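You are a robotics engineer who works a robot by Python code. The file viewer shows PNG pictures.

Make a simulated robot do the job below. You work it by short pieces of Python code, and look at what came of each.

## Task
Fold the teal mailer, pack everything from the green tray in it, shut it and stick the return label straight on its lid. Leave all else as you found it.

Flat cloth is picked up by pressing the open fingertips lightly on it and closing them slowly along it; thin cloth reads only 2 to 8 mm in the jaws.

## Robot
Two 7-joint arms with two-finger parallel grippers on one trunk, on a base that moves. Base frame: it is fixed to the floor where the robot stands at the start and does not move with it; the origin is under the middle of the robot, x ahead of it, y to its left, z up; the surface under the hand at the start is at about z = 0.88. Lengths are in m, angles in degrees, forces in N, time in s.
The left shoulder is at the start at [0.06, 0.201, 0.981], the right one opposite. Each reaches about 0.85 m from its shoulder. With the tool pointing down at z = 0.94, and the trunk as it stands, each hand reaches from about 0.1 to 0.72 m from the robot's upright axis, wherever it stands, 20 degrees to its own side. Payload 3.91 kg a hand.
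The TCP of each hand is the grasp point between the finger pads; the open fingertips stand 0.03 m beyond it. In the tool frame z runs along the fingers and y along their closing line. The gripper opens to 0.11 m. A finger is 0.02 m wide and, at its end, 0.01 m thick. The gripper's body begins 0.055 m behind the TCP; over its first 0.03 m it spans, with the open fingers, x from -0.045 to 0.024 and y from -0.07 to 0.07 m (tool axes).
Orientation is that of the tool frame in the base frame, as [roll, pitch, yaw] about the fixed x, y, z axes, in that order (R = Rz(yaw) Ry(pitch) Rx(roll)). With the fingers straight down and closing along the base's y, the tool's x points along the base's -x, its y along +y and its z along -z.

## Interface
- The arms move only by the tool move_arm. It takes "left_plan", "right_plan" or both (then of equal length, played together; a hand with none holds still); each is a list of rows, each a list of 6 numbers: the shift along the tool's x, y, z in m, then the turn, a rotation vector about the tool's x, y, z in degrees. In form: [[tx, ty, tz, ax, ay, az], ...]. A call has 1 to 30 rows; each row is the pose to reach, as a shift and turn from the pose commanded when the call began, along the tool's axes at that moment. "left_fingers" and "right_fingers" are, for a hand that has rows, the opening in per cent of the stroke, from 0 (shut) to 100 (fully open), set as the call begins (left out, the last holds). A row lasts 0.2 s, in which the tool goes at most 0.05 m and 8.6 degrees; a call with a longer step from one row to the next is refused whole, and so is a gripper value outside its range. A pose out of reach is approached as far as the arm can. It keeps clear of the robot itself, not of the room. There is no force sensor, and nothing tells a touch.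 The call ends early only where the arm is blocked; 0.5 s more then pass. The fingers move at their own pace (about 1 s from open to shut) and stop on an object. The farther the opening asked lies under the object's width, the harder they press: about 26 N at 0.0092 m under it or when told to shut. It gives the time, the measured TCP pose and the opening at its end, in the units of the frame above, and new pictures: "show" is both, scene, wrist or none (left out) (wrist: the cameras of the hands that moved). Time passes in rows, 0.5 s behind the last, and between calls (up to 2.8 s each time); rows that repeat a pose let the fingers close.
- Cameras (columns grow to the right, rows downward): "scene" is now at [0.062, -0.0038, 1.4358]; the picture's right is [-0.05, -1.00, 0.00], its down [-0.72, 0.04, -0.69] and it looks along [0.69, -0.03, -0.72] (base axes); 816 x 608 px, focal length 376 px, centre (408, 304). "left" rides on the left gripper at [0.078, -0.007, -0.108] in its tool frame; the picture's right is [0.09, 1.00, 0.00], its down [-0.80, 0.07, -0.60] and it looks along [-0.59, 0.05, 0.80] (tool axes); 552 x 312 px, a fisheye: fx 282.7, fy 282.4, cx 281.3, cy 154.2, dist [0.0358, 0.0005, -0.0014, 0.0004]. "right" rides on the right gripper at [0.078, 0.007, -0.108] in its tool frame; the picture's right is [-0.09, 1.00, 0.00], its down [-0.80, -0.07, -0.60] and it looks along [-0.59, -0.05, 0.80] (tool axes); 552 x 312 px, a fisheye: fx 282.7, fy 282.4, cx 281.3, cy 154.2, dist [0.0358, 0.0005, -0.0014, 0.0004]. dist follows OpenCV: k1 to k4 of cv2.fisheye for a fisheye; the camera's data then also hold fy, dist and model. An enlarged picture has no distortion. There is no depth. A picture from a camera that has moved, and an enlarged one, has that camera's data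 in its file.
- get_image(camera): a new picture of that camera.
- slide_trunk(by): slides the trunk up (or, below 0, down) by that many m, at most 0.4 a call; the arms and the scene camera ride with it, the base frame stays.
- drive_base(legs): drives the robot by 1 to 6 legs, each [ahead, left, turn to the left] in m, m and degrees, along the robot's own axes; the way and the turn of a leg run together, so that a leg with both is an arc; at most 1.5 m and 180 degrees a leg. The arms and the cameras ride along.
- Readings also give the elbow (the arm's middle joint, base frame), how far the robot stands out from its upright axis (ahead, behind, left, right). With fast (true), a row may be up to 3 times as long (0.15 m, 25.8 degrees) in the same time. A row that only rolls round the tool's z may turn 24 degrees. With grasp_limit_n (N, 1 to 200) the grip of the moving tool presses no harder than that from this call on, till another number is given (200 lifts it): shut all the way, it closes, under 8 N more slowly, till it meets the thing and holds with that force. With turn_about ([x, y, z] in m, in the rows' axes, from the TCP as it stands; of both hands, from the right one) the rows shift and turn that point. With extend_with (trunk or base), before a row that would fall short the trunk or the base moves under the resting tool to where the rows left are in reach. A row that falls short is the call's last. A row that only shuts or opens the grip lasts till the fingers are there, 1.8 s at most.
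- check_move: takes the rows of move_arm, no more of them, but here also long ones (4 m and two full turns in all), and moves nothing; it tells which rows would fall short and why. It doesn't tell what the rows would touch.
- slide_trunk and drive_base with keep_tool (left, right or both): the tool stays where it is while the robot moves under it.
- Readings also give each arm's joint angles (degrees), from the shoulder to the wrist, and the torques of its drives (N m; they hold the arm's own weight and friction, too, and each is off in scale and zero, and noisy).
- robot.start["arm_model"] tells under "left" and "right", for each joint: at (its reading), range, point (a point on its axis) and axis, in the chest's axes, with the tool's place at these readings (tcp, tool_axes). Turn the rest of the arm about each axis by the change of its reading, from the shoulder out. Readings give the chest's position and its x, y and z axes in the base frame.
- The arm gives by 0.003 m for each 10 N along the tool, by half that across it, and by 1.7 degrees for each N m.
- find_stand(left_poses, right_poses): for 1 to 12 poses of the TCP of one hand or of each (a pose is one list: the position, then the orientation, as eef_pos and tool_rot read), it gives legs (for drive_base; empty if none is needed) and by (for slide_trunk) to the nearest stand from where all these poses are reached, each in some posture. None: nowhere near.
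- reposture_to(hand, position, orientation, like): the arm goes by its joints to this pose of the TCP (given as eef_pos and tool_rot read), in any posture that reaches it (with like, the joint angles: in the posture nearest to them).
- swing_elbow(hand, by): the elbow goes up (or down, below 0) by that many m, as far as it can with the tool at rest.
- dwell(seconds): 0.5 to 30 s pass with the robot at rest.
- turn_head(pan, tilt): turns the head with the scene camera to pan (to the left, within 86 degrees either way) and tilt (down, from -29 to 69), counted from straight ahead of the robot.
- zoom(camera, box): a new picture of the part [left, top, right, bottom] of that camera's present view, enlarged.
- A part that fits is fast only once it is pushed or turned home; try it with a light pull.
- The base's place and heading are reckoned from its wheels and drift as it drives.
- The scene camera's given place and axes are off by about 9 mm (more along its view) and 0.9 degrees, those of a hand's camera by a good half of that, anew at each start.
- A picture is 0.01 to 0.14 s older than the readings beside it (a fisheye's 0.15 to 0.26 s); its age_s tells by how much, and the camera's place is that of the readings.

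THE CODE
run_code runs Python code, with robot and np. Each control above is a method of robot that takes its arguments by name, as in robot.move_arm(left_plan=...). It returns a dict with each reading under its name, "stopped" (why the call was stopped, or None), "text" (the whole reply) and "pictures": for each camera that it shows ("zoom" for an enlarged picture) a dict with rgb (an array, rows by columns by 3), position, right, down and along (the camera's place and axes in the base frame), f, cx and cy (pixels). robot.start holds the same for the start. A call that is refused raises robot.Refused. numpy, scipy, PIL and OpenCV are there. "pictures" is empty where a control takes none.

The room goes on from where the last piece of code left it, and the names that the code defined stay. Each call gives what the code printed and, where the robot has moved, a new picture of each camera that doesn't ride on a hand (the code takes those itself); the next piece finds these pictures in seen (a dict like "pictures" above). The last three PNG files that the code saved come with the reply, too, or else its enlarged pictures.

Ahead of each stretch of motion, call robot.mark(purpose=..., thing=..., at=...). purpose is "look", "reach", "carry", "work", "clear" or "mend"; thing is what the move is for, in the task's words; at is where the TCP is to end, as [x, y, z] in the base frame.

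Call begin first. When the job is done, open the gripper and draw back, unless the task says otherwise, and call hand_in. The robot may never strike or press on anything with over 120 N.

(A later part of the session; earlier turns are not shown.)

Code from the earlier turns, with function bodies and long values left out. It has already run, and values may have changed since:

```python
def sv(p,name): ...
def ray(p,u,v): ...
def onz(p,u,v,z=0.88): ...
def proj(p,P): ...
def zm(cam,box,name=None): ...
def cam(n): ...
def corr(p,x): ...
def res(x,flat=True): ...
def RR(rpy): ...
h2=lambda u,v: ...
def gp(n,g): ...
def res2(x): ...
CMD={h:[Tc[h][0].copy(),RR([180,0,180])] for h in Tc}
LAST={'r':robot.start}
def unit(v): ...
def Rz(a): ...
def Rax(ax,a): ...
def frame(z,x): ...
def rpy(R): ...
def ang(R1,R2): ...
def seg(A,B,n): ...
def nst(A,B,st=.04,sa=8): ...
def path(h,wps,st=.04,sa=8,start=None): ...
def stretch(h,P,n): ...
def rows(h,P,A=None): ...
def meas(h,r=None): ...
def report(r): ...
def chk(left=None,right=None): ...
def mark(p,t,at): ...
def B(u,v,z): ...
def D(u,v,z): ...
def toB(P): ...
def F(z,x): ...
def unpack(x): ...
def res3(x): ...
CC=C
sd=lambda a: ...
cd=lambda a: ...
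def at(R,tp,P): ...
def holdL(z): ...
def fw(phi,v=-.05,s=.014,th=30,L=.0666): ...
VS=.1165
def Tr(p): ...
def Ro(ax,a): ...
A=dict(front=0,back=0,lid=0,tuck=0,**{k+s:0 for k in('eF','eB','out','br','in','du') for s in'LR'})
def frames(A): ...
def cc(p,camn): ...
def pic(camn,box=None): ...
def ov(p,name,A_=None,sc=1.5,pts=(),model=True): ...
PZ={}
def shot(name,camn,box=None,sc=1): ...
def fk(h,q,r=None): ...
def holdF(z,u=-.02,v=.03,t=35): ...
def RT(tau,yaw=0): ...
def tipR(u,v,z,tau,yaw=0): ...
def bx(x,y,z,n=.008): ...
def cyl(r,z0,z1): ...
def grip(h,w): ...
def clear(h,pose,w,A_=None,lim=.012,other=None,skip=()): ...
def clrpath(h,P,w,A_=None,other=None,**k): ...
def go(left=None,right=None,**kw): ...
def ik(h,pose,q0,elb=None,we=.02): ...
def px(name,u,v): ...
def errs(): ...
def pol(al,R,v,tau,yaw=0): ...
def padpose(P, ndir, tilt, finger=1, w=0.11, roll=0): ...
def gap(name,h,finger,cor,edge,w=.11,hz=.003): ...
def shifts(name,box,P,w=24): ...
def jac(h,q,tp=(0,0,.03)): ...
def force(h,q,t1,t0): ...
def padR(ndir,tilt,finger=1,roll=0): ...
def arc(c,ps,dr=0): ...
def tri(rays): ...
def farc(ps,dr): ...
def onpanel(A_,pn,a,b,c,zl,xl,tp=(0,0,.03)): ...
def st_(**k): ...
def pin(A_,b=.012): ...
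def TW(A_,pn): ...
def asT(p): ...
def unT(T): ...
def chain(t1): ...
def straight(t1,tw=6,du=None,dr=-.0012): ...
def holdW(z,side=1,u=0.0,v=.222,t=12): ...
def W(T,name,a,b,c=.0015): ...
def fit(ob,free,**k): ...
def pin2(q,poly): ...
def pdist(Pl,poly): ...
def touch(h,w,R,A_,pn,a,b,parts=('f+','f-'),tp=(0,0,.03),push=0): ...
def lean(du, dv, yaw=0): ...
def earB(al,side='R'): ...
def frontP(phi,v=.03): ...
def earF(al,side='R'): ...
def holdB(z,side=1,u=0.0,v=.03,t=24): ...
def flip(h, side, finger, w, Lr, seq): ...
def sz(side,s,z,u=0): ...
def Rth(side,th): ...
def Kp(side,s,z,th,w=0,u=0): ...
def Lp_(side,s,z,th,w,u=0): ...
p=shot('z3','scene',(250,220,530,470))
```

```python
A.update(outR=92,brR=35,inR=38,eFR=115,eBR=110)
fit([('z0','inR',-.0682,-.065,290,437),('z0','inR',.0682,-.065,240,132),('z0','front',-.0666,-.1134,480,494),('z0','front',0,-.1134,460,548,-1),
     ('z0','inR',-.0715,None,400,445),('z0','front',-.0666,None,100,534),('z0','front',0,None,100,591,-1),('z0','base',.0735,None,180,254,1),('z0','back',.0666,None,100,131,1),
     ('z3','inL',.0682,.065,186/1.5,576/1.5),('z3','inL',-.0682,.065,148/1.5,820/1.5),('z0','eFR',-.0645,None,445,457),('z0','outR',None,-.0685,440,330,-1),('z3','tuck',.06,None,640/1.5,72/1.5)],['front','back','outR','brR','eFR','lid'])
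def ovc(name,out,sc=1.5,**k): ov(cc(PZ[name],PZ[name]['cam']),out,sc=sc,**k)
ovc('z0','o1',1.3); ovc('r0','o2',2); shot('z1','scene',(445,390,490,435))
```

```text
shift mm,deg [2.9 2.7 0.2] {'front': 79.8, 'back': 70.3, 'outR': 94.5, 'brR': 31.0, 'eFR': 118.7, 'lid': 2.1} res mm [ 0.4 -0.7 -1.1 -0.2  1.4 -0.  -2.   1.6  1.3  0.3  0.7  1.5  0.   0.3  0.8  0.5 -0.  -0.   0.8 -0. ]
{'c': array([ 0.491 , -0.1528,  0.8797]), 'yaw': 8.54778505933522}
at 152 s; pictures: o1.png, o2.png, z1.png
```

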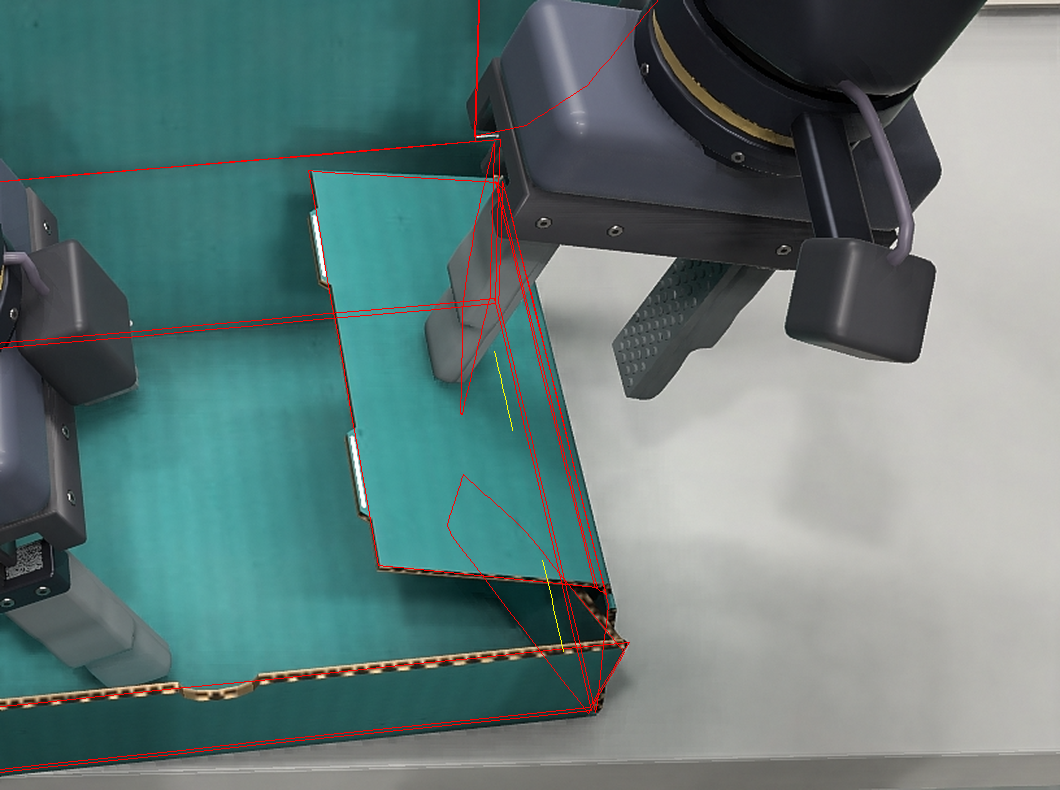

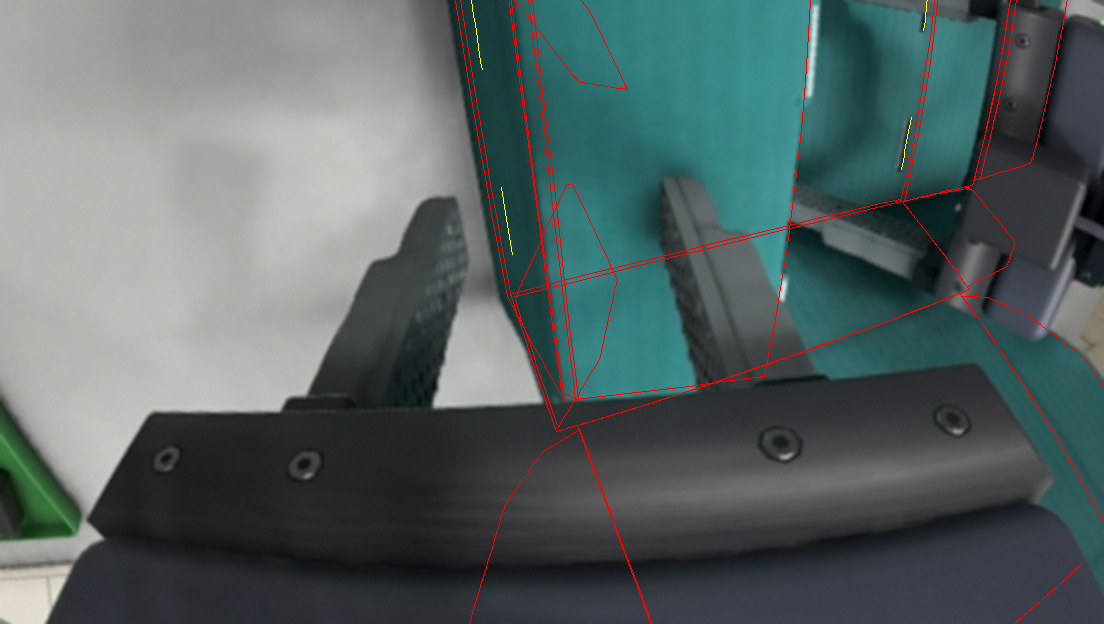

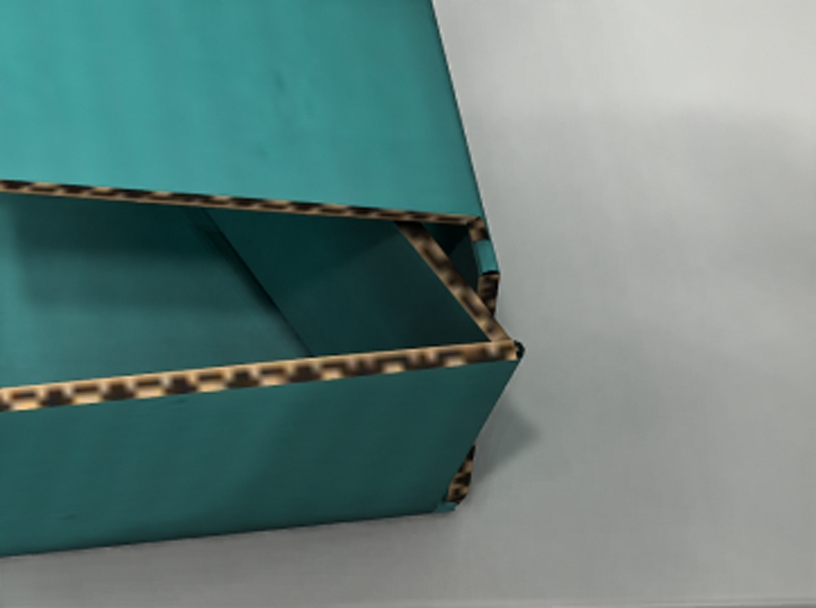

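```python
def tips(h,side,pose=None,w=None):
    p,R=pose or meas(h); w=w if w is not None else LAST['r'][h+'_grip_width']; o=[]
    for f in(-side,side):
        b=toB(p+R@np.array([0,f*w/2,.03])); o.append(np.round([b[0],VS-side*b[1],b[2]],4))
    return o
def Up(side,s,z,th,w,u=0): return at(Rth(side,th),(0,-side*w/2,.03),sz(side,s,z,u))   # inner finger's pad tip
print(tips('right',-1))
T=frames(A); 
for n,a,b in(('outR',0,-.0685),('inR',0,0),('eBR',.0615,-.044),('eFR',-.0615,-.044)):
    q=(T[n]@np.array([a,b,0,1]))[:3]; print(n,np.round([q[0],VS+q[1],q[2]],4))
P=[Up(-1,.031,.0835,14,.036,u=.002),Up(-1,.030,.082,10,.036,u=.002)]
for p_ in P: print(tips('right',-1,p_,.036))
```

```text
[array([0.0011, 0.0351, 0.0844]), array([ 0.0009, -0.0142,  0.0688])]
outR [0.     0.0053 0.0698]
inR [0.     0.0094 0.0755]
eBR [0.0568 0.0181 0.0733]
eFR [-0.0479  0.0242  0.0689]
[array([0.002 , 0.031 , 0.0835]), array([ 0.002 , -0.0039,  0.0748])]
[array([0.002, 0.03 , 0.082]), array([ 0.002 , -0.0055,  0.0757])]
at 152 s; pictures: none, as the robot has not moved
```

```python
P=[Up(-1,.0315,.0835,18.5,.036,u=.001),Up(-1,.0295,.082,19,.036,u=.001)]
mark('mend','teal mailer: stand the right outer wall upright so the ears lie along it',P[-1][0])
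go(None,P,rf=32.7)
print(tips('right',-1))
shot('z0','scene',(390,310,530,440)); shot('z1','scene',(445,390,490,435)); shot('r0','right',sc=2)
```

```text
left pos [ 0.4874 -0.1214  0.9139] err mm [ 3.7  2.2 10.7] rot err [ 0.  -0.1  0.5] w 0.0895 q [-26.2, 41.0, -12.2, 110.8, 24.3, 28.1, -90.7]
right pos [ 0.5088 -0.2629  0.9859] err mm [-0.1  2.2  1.7] rot err [-0.2 -0.2  0.1] w 0.0366 q [-13.3, 25.9, -9.0, 107.5, 3.5, 47.9, -0.7]
[array([0.0013, 0.0319, 0.0837]), array([ 0.0014, -0.0027,  0.0719])]
at 153 s; pictures: scene, z0.png, z1.png, r0.png
```

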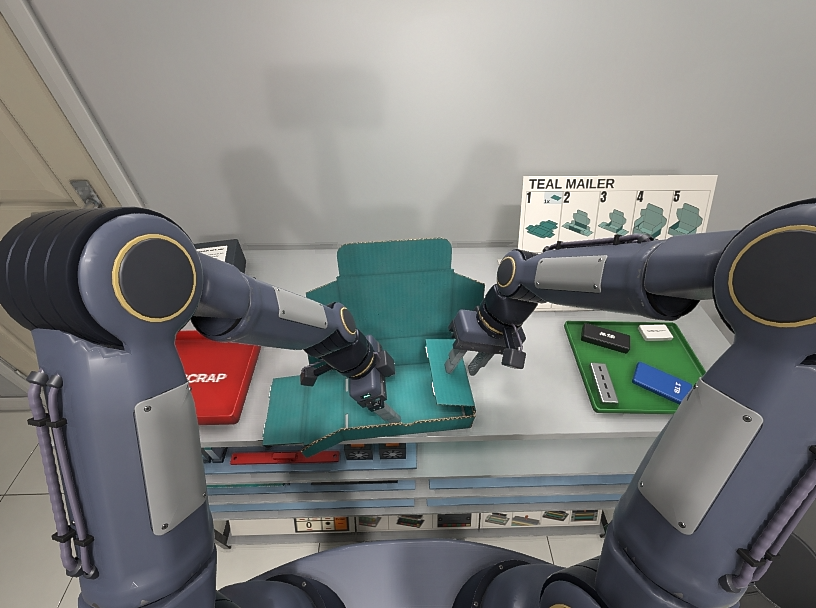

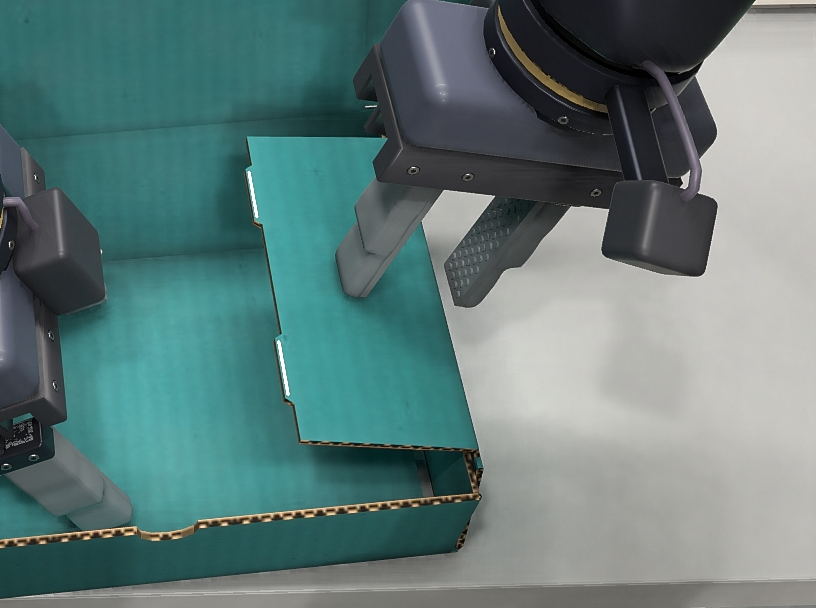

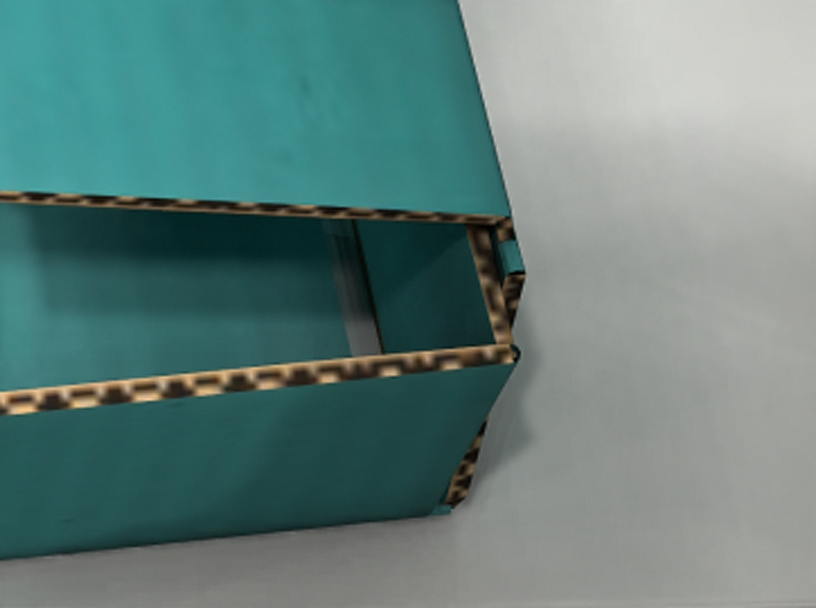

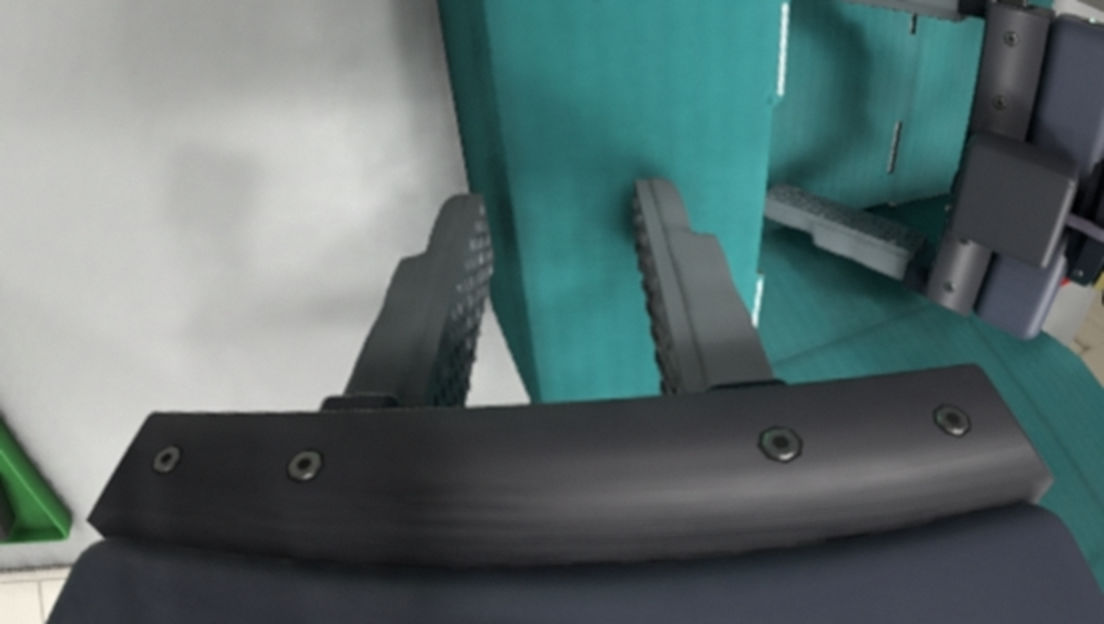

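```python
P=[Up(-1,.0295,.076,16,.036,u=.001),Up(-1,.0295,.070,13,.036,u=.001),Up(-1,.029,.065,11,.036,u=.001)]
mark('work','teal mailer: roll the right inner wall in',P[-1][0])
go(None,P)
print(tips('right',-1))
shot('z0','scene',(390,310,530,440)); shot('z1','scene',(445,390,490,435)); shot('r0','right',sc=2)
```

```text
left pos [ 0.486  -0.1203  0.9152] err mm [ 2.3  3.3 12. ] rot err [-0.3 -0.1  0.5] w 0.0894 q [-26.0, 41.3, -12.0, 110.6, 24.5, 28.0, -90.8]
right pos [ 0.5085 -0.2575  0.9842] err mm [ 0.   4.8 13.5] rot err [ 1.6 -0.3  0.2] w 0.0383 q [-19.5, 27.2, -12.0, 107.1, -2.7, 47.8, 7.0]
[array([0.0019, 0.0355, 0.0794]), array([ 0.0021, -0.0019,  0.0711])]
at 154 s; pictures: scene, z0.png, z1.png, r0.png
```

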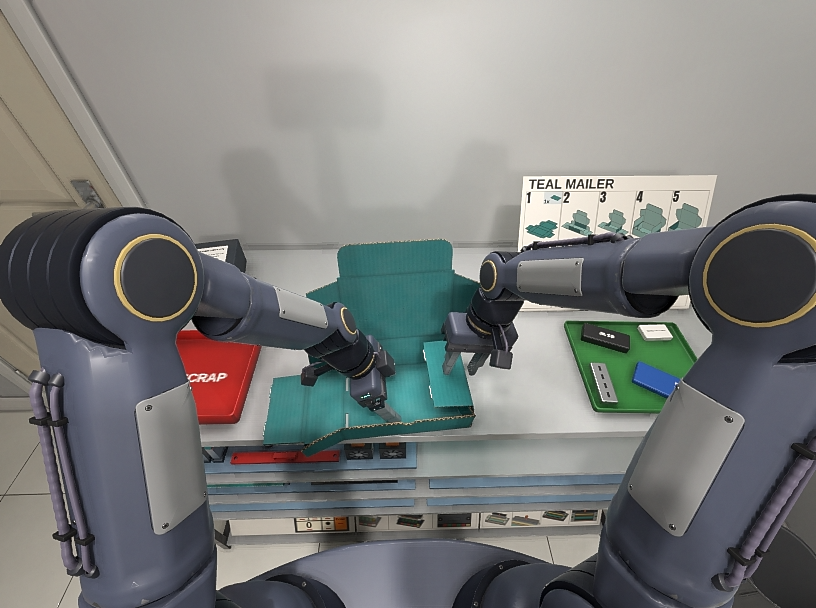

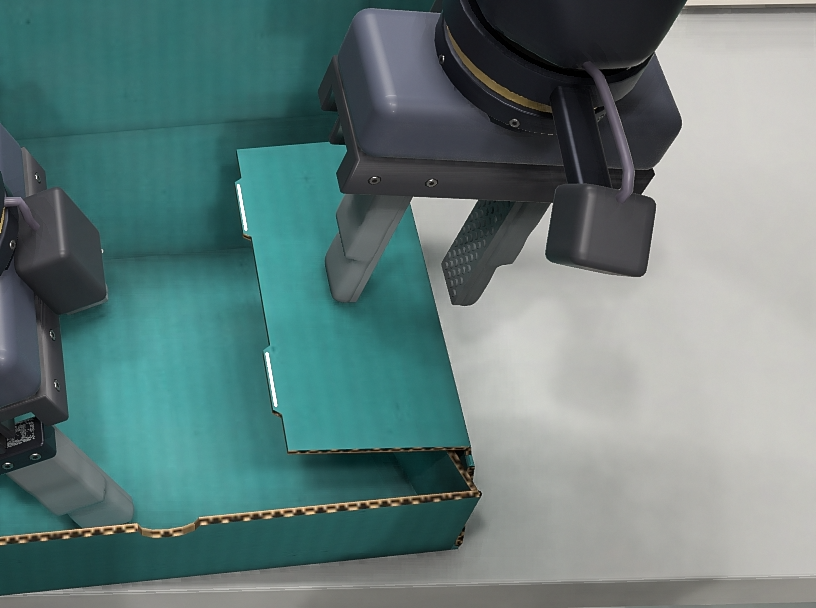

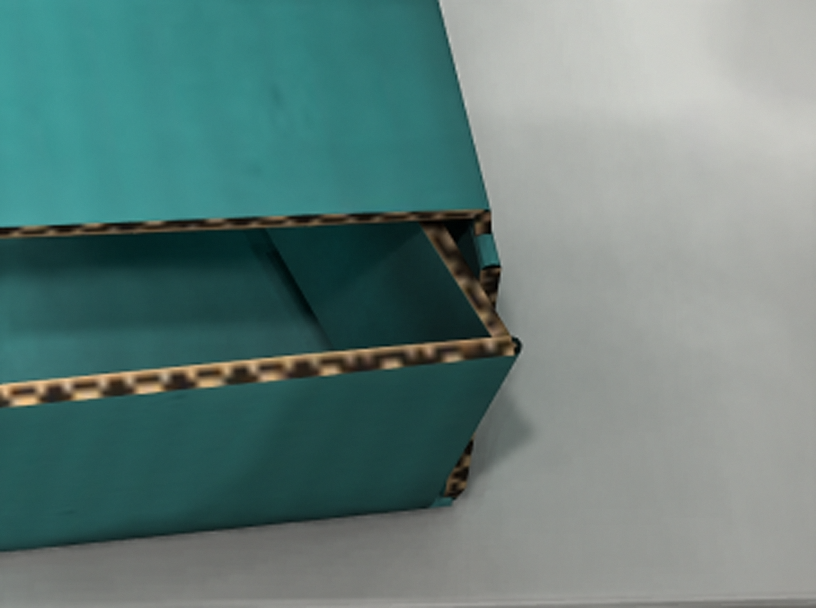

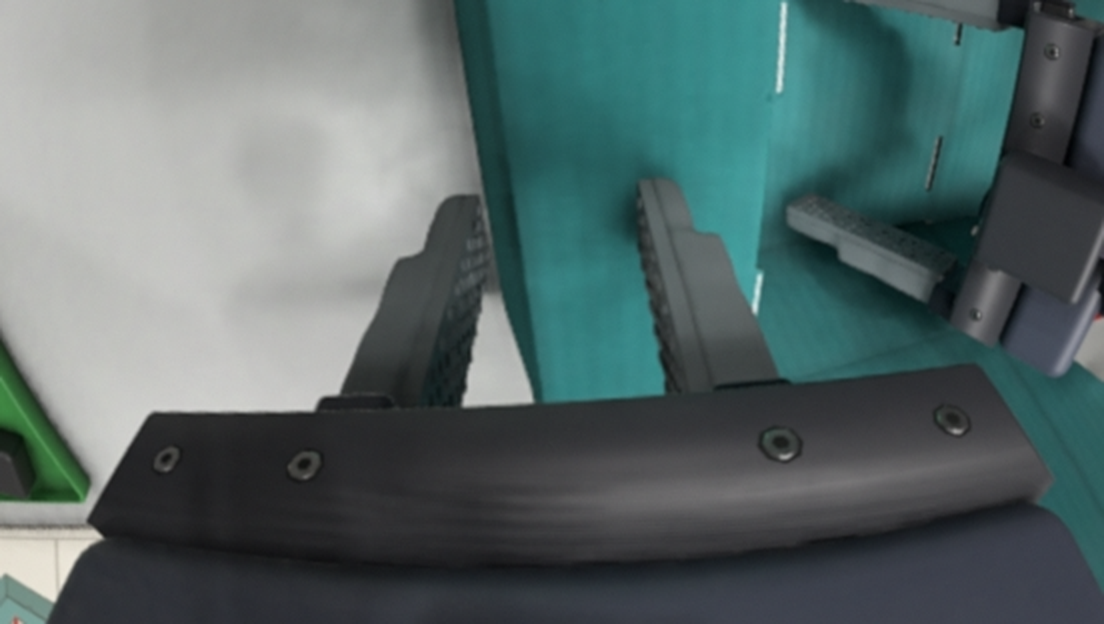

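```python
def earpinch(ang,d=0,t=40,ear=None,a=.048,b=.058):
    A_=st_(back=ang) if ear is None else st_(back=ang,eBL=ear)
    T=TW(A_,'eBL'); x,y=T[:3,0],T[:3,1]
    z=-(cd(t)*x+sd(t)*y); R=F(z,-sd(t)*x+cd(t)*y)
    return ((T@np.array([a,b,0,1]))[:3]-d*z,R)
A.update(outR=91,brR=36,inR=42,eFR=95,eBR=95)
g=earpinch(A['back']); pre=earpinch(A['back'],.055)
print(np.round(toB(g[0]),3),np.round(toB(pre[0]),3))
R0=CMD['left'][1]
PL=path('left',[(B(.002,.04,.05),R0),(B(.01,.12,.085),seg(CMD['left'],pre,3)[0][1]),(B(.04,.195,.095),seg(CMD['left'],pre,3)[1][1]),(pre[0]+D(-.008,.004,.003),pre[1]),earpinch(A['back'],.03),g],st=.035)
for p_ in PL: print(np.round(toB(p_[0]),3),clear('left',p_,.04))
print(clear('left',earpinch(90),.003,A_=st_(back=90)))
chk(PL+[earpinch(80),earpinch(90)],None)
```

```text
[0.093 0.171 0.046] [0.108 0.207 0.085]
[0.002 0.04  0.05 ] {}
[0.005 0.067 0.062] {}
[0.007 0.093 0.073] {}
[0.01  0.12  0.085] {}
[0.02  0.145 0.088] {}
[0.03  0.17  0.092] {}
[0.04  0.195 0.095] {}
[0.07  0.203 0.092] {}
[0.1   0.211 0.088] {}
[0.101 0.191 0.067] {}
[0.093 0.171 0.046] {'f+:table': 8}
{'f+:eBL': 0, 'f-:eBL': 0, 'body:duL': 10}
every row is in reach
at 154 s; pictures: scene
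```

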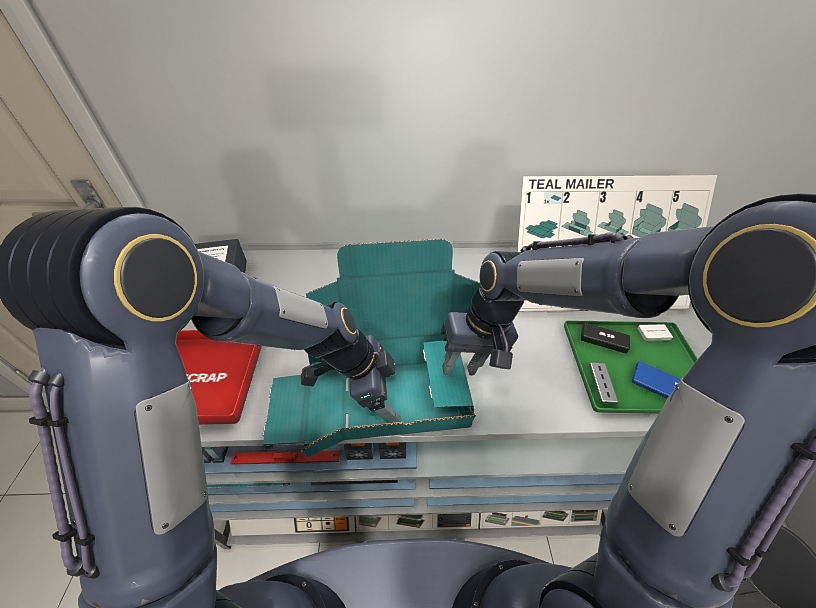

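```python
PR=[Up(-1,.029,.079,17,.036,u=.001),Up(-1,.029,.084,19,.036,u=.001)]
mark('mend','teal mailer: ease off the right inner wall',PR[-1][0])
go(None,PR,quiet=True)
PL1=PL[:-2]+[earpinch(A['back'],.04)]
mark('reach','teal mailer: left back ear, to hold the back wall upright',PL1[-1][0])
go(PL1,None,lf=36)
print(tips('right',-1))
shot('z0','scene',(250,260,530,470)); shot('l0','left',sc=2); ovc('l0','o1',2); ovc('z0','o2',1.5); shot('z1','scene',(445,390,490,435))
```

```text
left pos [0.5664 0.0621 0.9629] err mm [1.8 4.5 8.6] rot err [-0.1  0.1  0.6] w 0.0398 q [3.6, 44.7, -14.8, 79.7, 32.3, 74.6, -100.1]
right pos [ 0.508  -0.2632  0.9861] err mm [-1.   2.4 -0.1] rot err [-0.5 -0.3 -0. ] w 0.036 q [-13.1, 25.8, -9.0, 107.6, 3.3, 48.0, -0.5]
[array([0.0005, 0.0314, 0.0837]), array([ 0.0005, -0.0028,  0.0722])]
at 158 s; pictures: scene, o1.png, o2.png, z1.png
```

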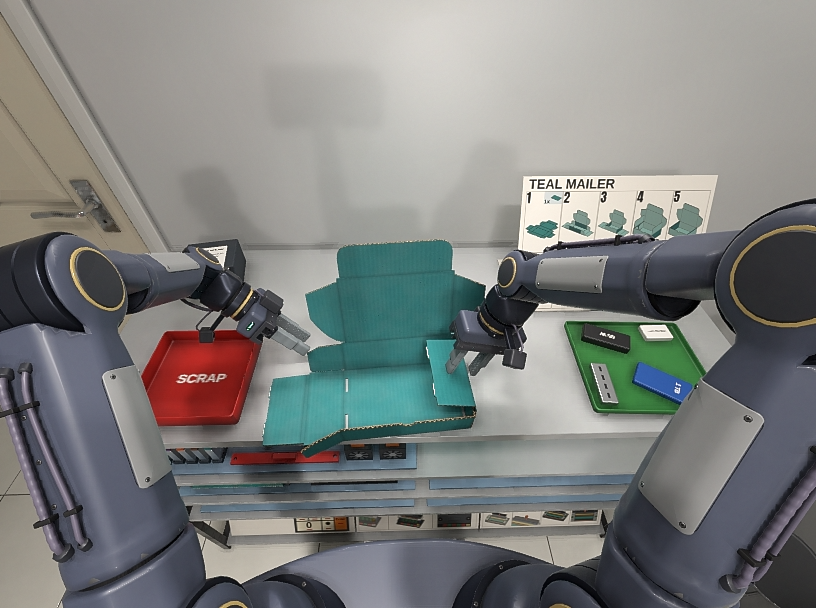

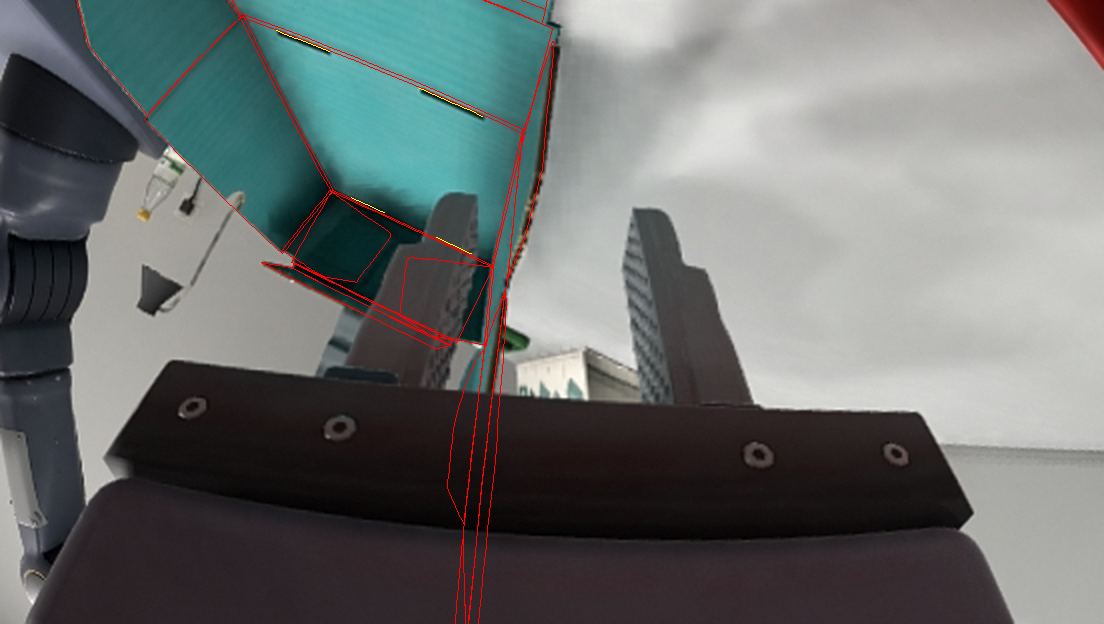

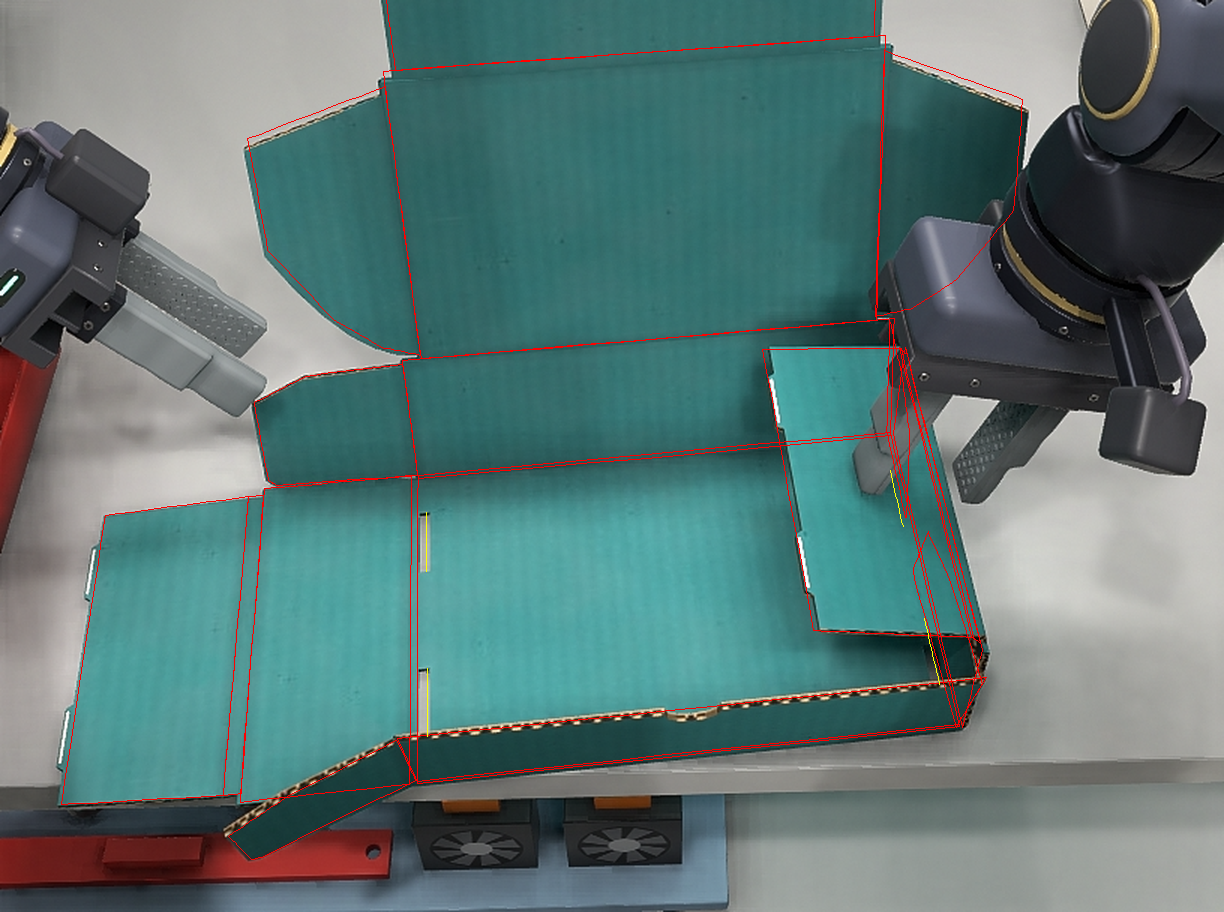

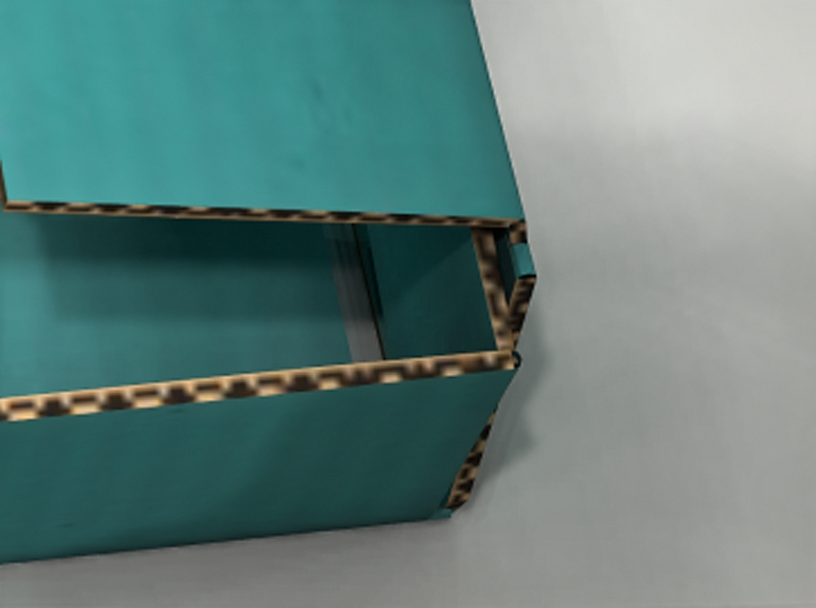

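```python
errs()
fit([('z0','inR',-.0682,-.065,816/1.5,631/1.5),('z0','front',-.0666,-.1134,983/1.5,680/1.5),('z0','front',-.0666,.1134,398/1.5,740/1.5),('z0','inL',.0682,.065,105/1.5,516/1.5),('z0','inL',-.0682,.065,60/1.5,805/1.5),
 ('z0','base',.0735,None,600/1.5,461/1.5,1),('z0','back',.0666,None,600/1.5,343/1.5,1),('z0','eBL',.049,.0693,253/1.5,405/1.5),('l0','eBL',.049,.0693,545,172),('l0','eBL',.005,.0693,557,48),('z0','lid',.144,None,600/1.5,65/1.5,1),('z0','outR',-.075,-.0685,987/1.5,653/1.5)],['front','back','brR','eBL','lid','outR'])
```

```text
left cam err [3.5 3.9 8.8] torq [-5.45, -14.78, 1.95, -4.39, 0.6, 0.43, 0.14]
right cam err [-1.1  2.6  0.1] torq [-2.63, -9.85, 1.62, -5.14, 0.07, 0.02, -0.18]
shift mm,deg [-0.5  0.1 -0.1] {'front': 79.7, 'back': 70.6, 'brR': 37.6, 'eBL': -2.5, 'lid': 4.9, 'outR': 89.5} res mm [ 0.4  0.2  1.1 -0.  -0.7 -0.2  0.1 -0.4  0.  -0.3 -0.4 -0.6  0.5 -1.4 -0.3 -0.8 -0.2 -1.7 -0.  -0.5 -0.7]
{'c': array([ 0.4905, -0.1527,  0.8797]), 'yaw': 8.415823740610744}
at 158 s; pictures: none, as the robot has not moved
```

```python
CMD['left']=[*meas('left')]; CMD['right']=[meas('right')[0]-np.array([0,0,.0005]),meas('right')[1]]
b0=A['back']
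P=[earpinch(b0,.025),earpinch(b0,.008),earpinch(b0)]
mark('reach','teal mailer: left back ear',P[-1][0])
go(P,None,quiet=True)
go([P[-1]],None,lf=0,grasp_limit_n=20)
P=[earpinch(a) for a in(76,83,88,90)]
mark('work','teal mailer: hold the back wall upright',P[-1][0])
go(P,None)
shot('z0','scene',(250,260,530,470)); shot('l0','left',sc=2); A['back']=90; ovc('l0','o1',2); ovc('z0','o2',1.5); shot('z1','scene',(445,390,490,435))
```

```text
left pos [0.5563 0.0285 0.9286] err mm [-1.5 -2.   3. ] rot err [-0.3 -0.4 -0.8] w 0.0023 q [3.0, 47.5, -12.6, 84.2, 33.1, 68.0, -103.6]
right pos [ 0.5082 -0.2634  0.9865] err mm [ 0.2 -0.2  0.9] rot err [0.1 0.1 0. ] w 0.0359 q [-13.1, 25.9, -8.9, 107.5, 3.3, 47.9, -0.5]
left pos [0.5418 0.0264 0.9286] err mm [-0.3 -1.8 -0.6] rot err [-1.   0.2 -0.4] w 0.0025 q [4.3, 38.4, -9.2, 100.2, 38.1, 47.1, -121.4]
right pos [ 0.5082 -0.2635  0.986 ] err mm [ 0.2 -0.3  0.4] rot err [-0.   0.1 -0. ] w 0.0359 q [-13.1, 25.9, -9.0, 107.6, 3.3, 47.9, -0.5]
at 162 s; pictures: scene, o1.png, o2.png, z1.png
```

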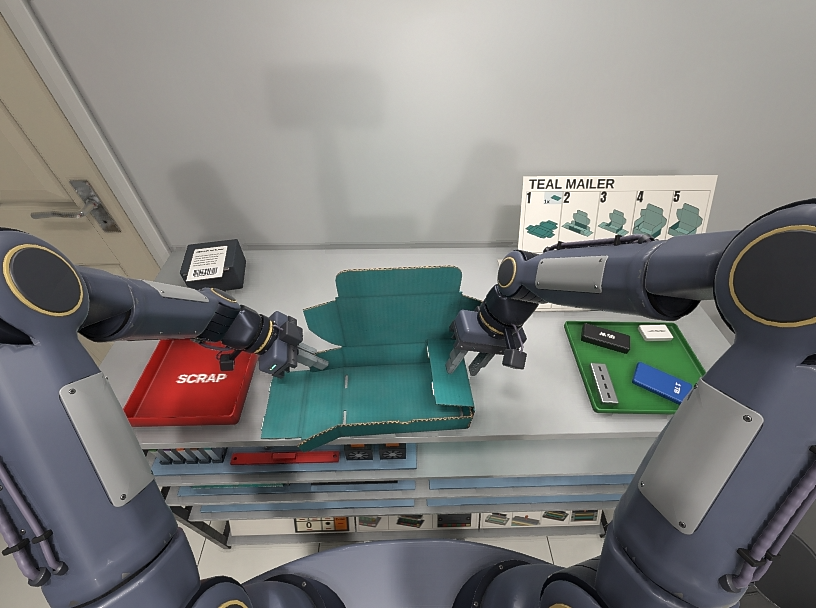

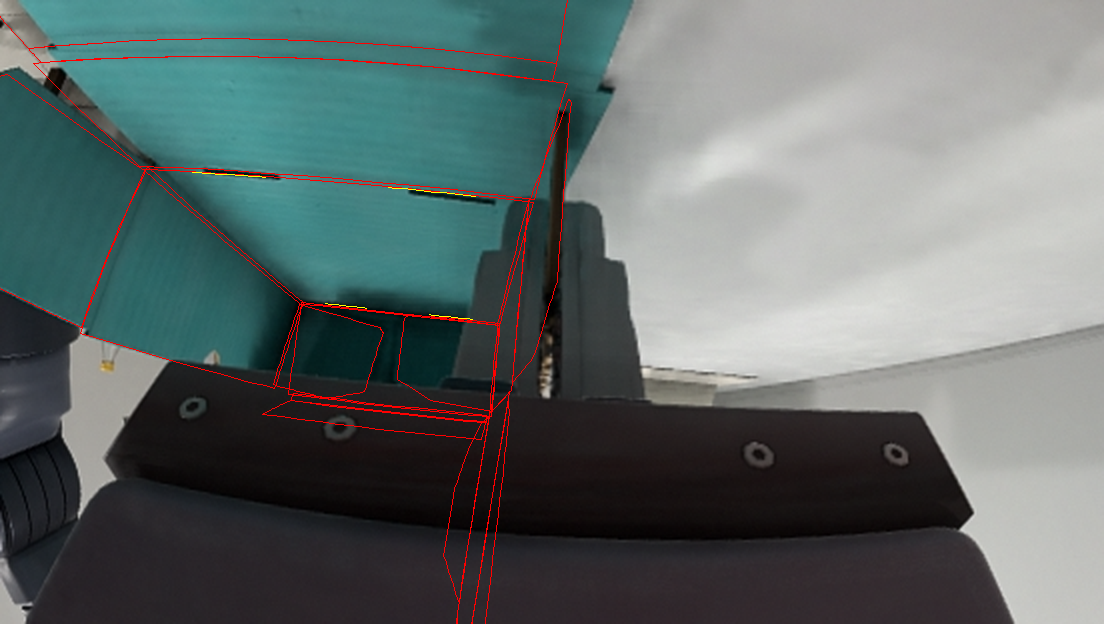

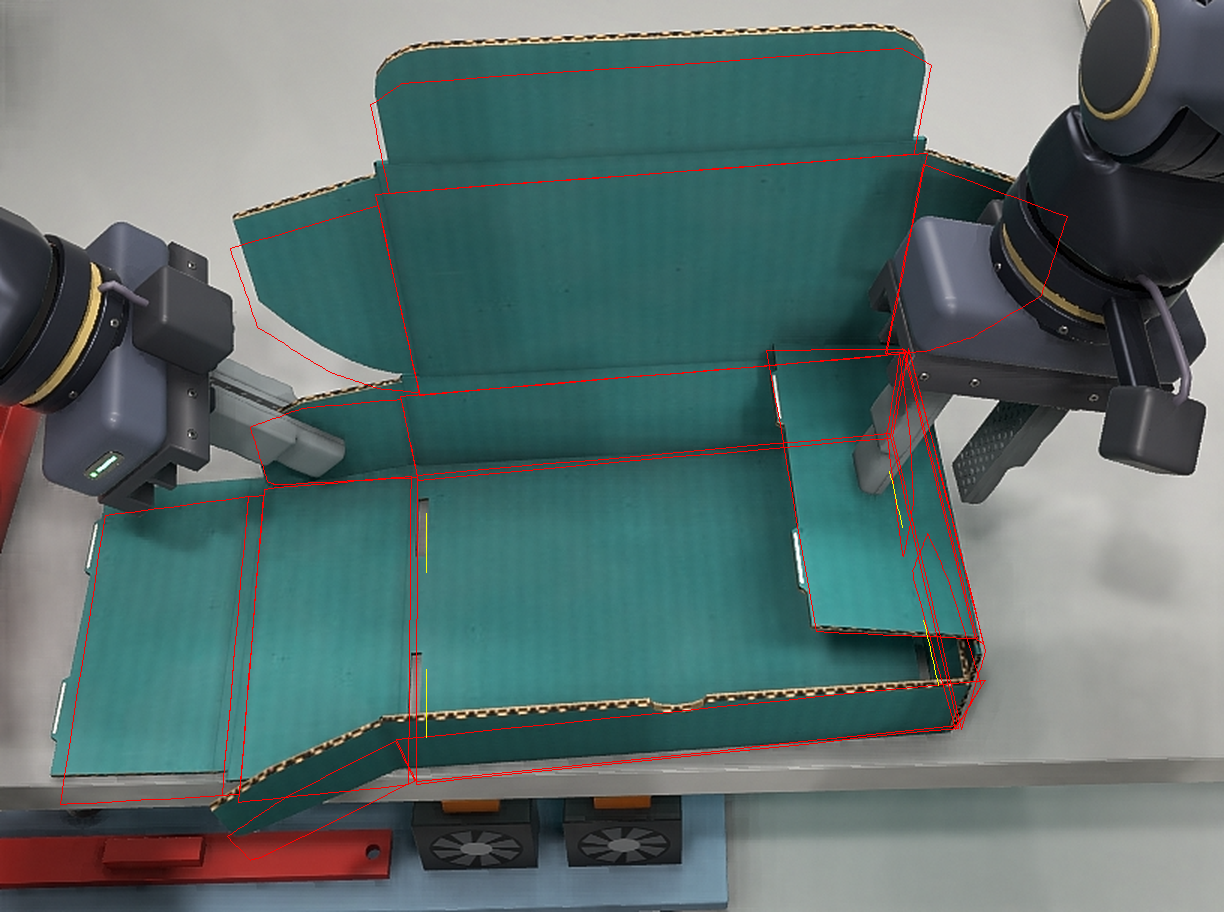

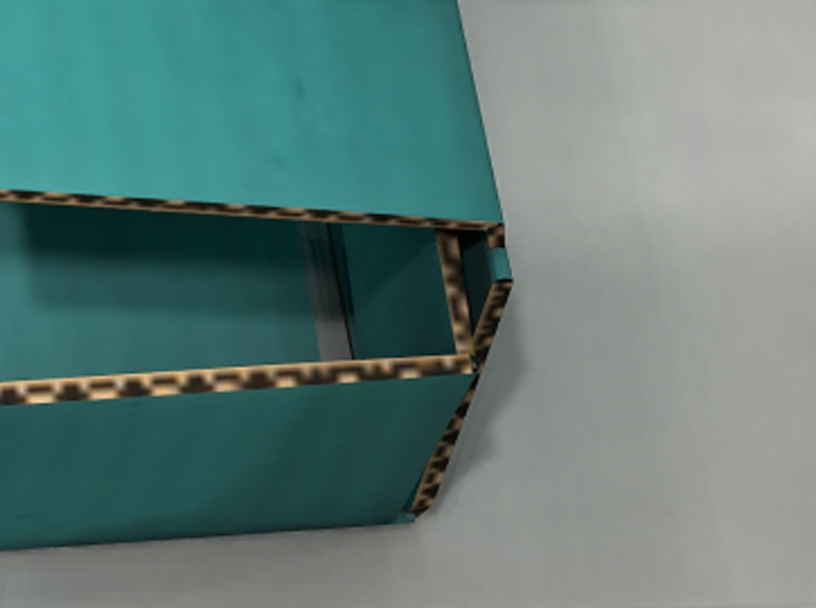

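```python
fit([('z0','inR',-.0682,-.065,814/1.5,627/1.5),('z0','front',-.0666,-.1134,972/1.5,684/1.5),('z0','front',-.0666,.1134,384/1.5,720/1.5),('z0','inL',-.0682,.065,51/1.5,774/1.5),('z0','inR',.0682,-.065,773/1.5,346/1.5),
 ('z0','base',.0735,None,600/1.5,462/1.5,1),('z0','back',.0666,None,600/1.5,367/1.5,1),('z0','lid',.144,None,600/1.5,153/1.5,1),('z0','outR',-.075,-.0685,983/1.5,655/1.5),('z0','base',.0547,.1095,423/1.5,500/1.5),('l0','base',.0547,.1095,494,202),('l0','base',-.0547,.1095,203,171),('l0','base',-.0237,.1095,280,177),('z0','front',0,-.1134,948/1.5,731/1.5,-1),('l0','eBL',.005,.0693,562,110),('z1','eFR',-.0645,None,452,260)],['front','back','brR','eBL','lid','outR','eFR'])
ovc('l0','o1',2); ovc('z0','o2',1.5); shot('r0','right',sc=2); ovc('r0','o3',2); print(tips('right',-1))
```

```text
shift mm,deg [ 2.7  2.8 -2. ] {'front': 80.0, 'back': 87.2, 'brR': 39.7, 'eBL': 7.1, 'lid': 5.5, 'outR': 86.6, 'eFR': 87.6} res mm [-0.2  0.2 -0.1 -0.8 -0.7  0.7  0.9  1.1  0.7 -0.   3.4  0.2 -0.  -0.4 -0.4  1.  -0.6  0.1  0.  -0.1  0.5 -0.4  0.5 -0.5  2.3  0.1 -1.3 -0. ]
{'c': array([ 0.4932, -0.1499,  0.8797]), 'yaw': 6.397352215983739}
[array([0.0013, 0.0284, 0.0835]), array([ 0.0026, -0.0056,  0.0722])]
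at 162 s; pictures: o2.png, r0.png, o3.png
```

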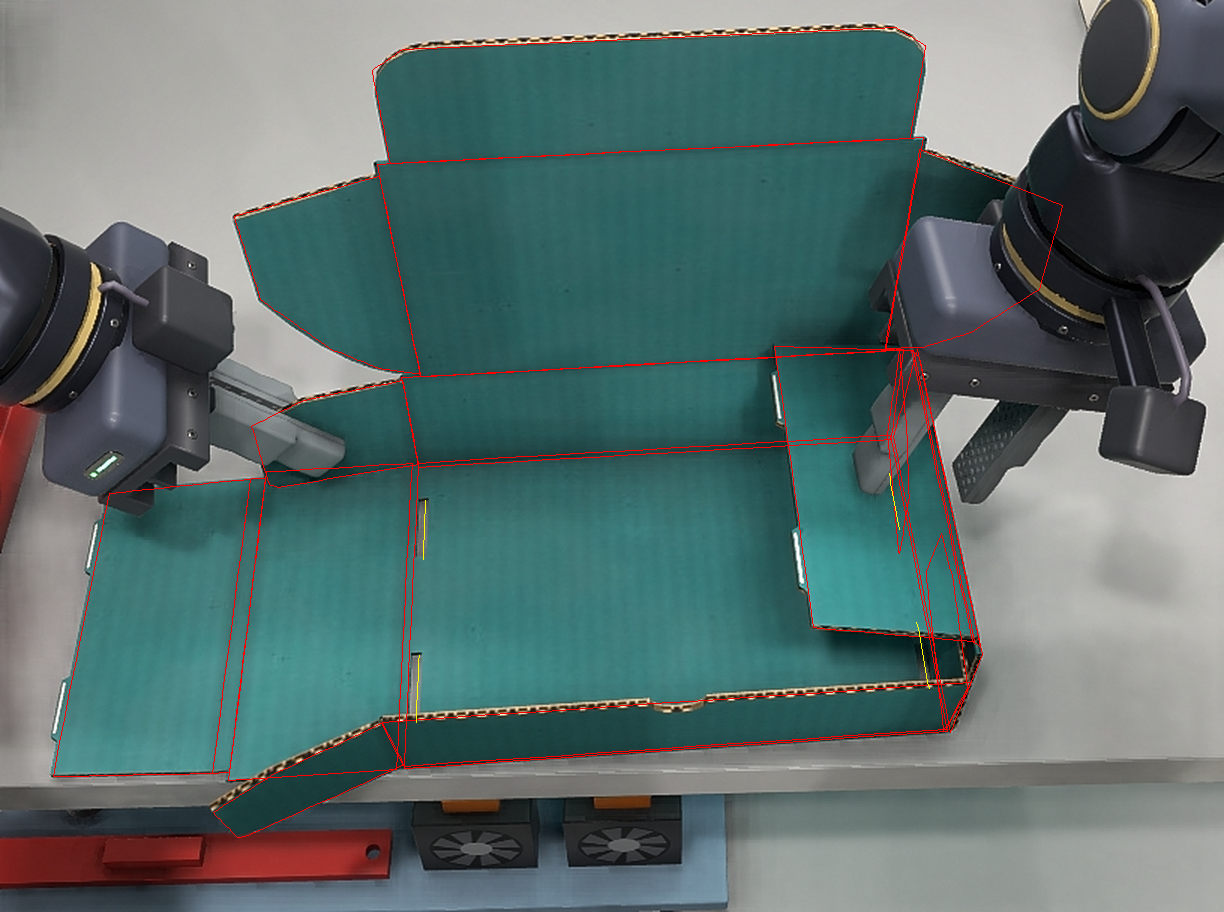

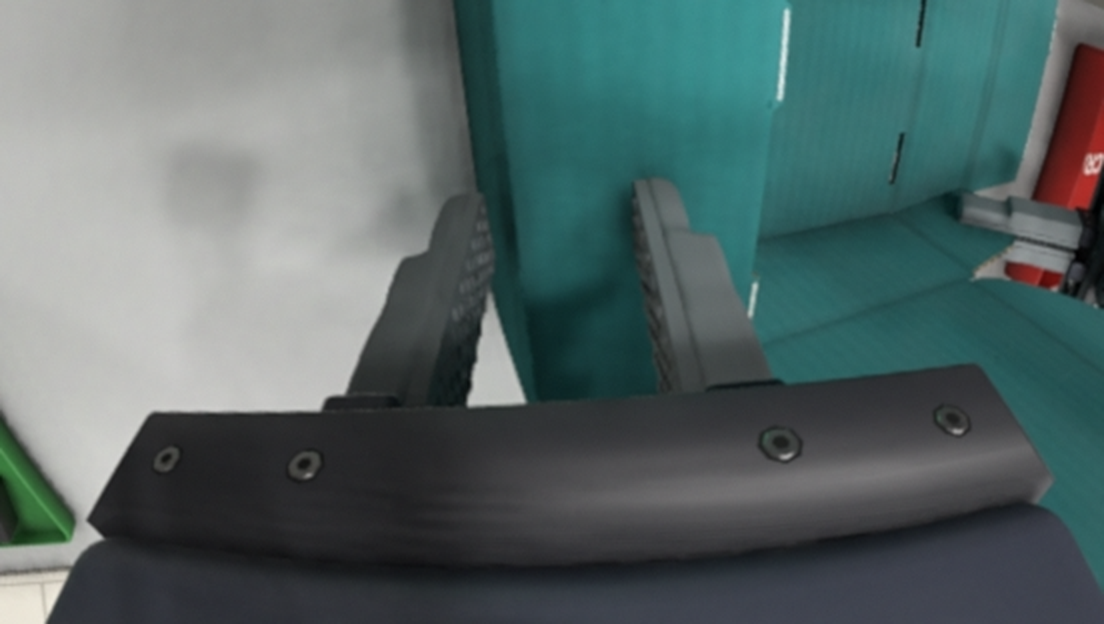

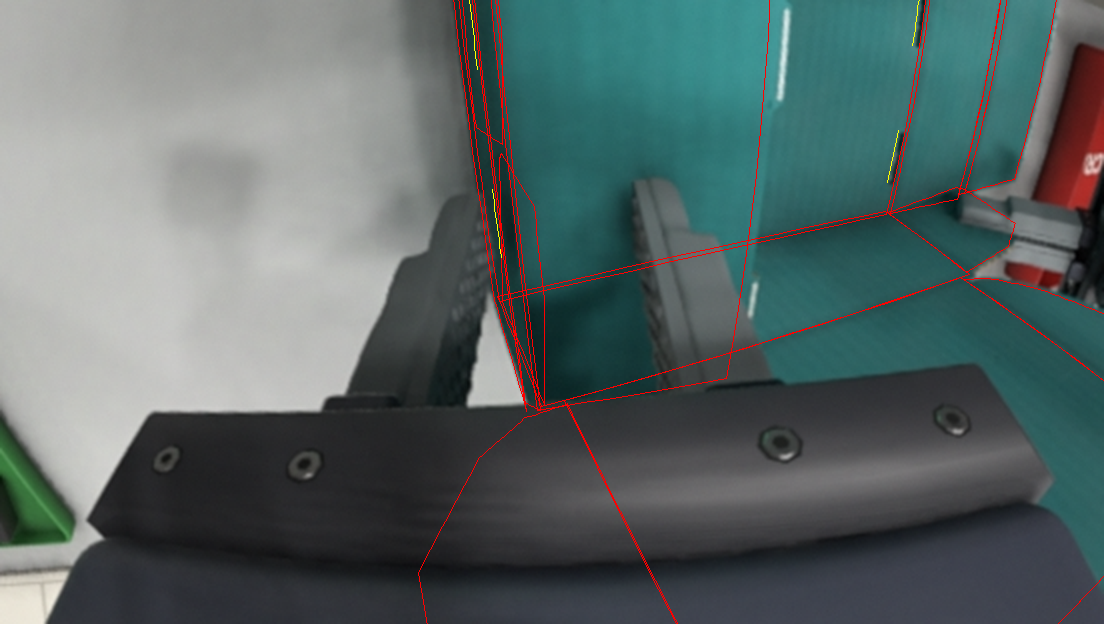

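```python
P=[Up(-1,s,z,t,.036,u=.001) for s,z,t in[(.031,.082,17),(.0315,.076,15),(.031,.071,13),(.0305,.066,11)]]
mark('work','teal mailer: roll the right inner wall in',P[-1][0])
go(None,P,grasp_limit_n=20)
print(tips('right',-1))
shot('z0','scene',(390,310,530,440)); shot('z1','scene',(445,390,490,435)); shot('r0','right',sc=2)
```

```text
left pos [0.5419 0.0268 0.9286] err mm [-0.2 -1.4 -0.6] rot err [-1.   0.2 -0.4] w 0.0025 q [4.3, 38.4, -9.2, 100.2, 38.1, 47.1, -121.4]
right pos [ 0.5074 -0.2595  0.9726] err mm [ 1.1 -1.   0.9] rot err [-0.2  0.2 -0.2] w 0.0359 q [-20.6, 28.4, -13.2, 108.2, -4.0, 45.9, 10.6]
[array([0.0019, 0.0292, 0.0668]), array([ 0.0018, -0.006 ,  0.0601])]
at 163 s; pictures: scene, z0.png, z1.png, r0.png
```

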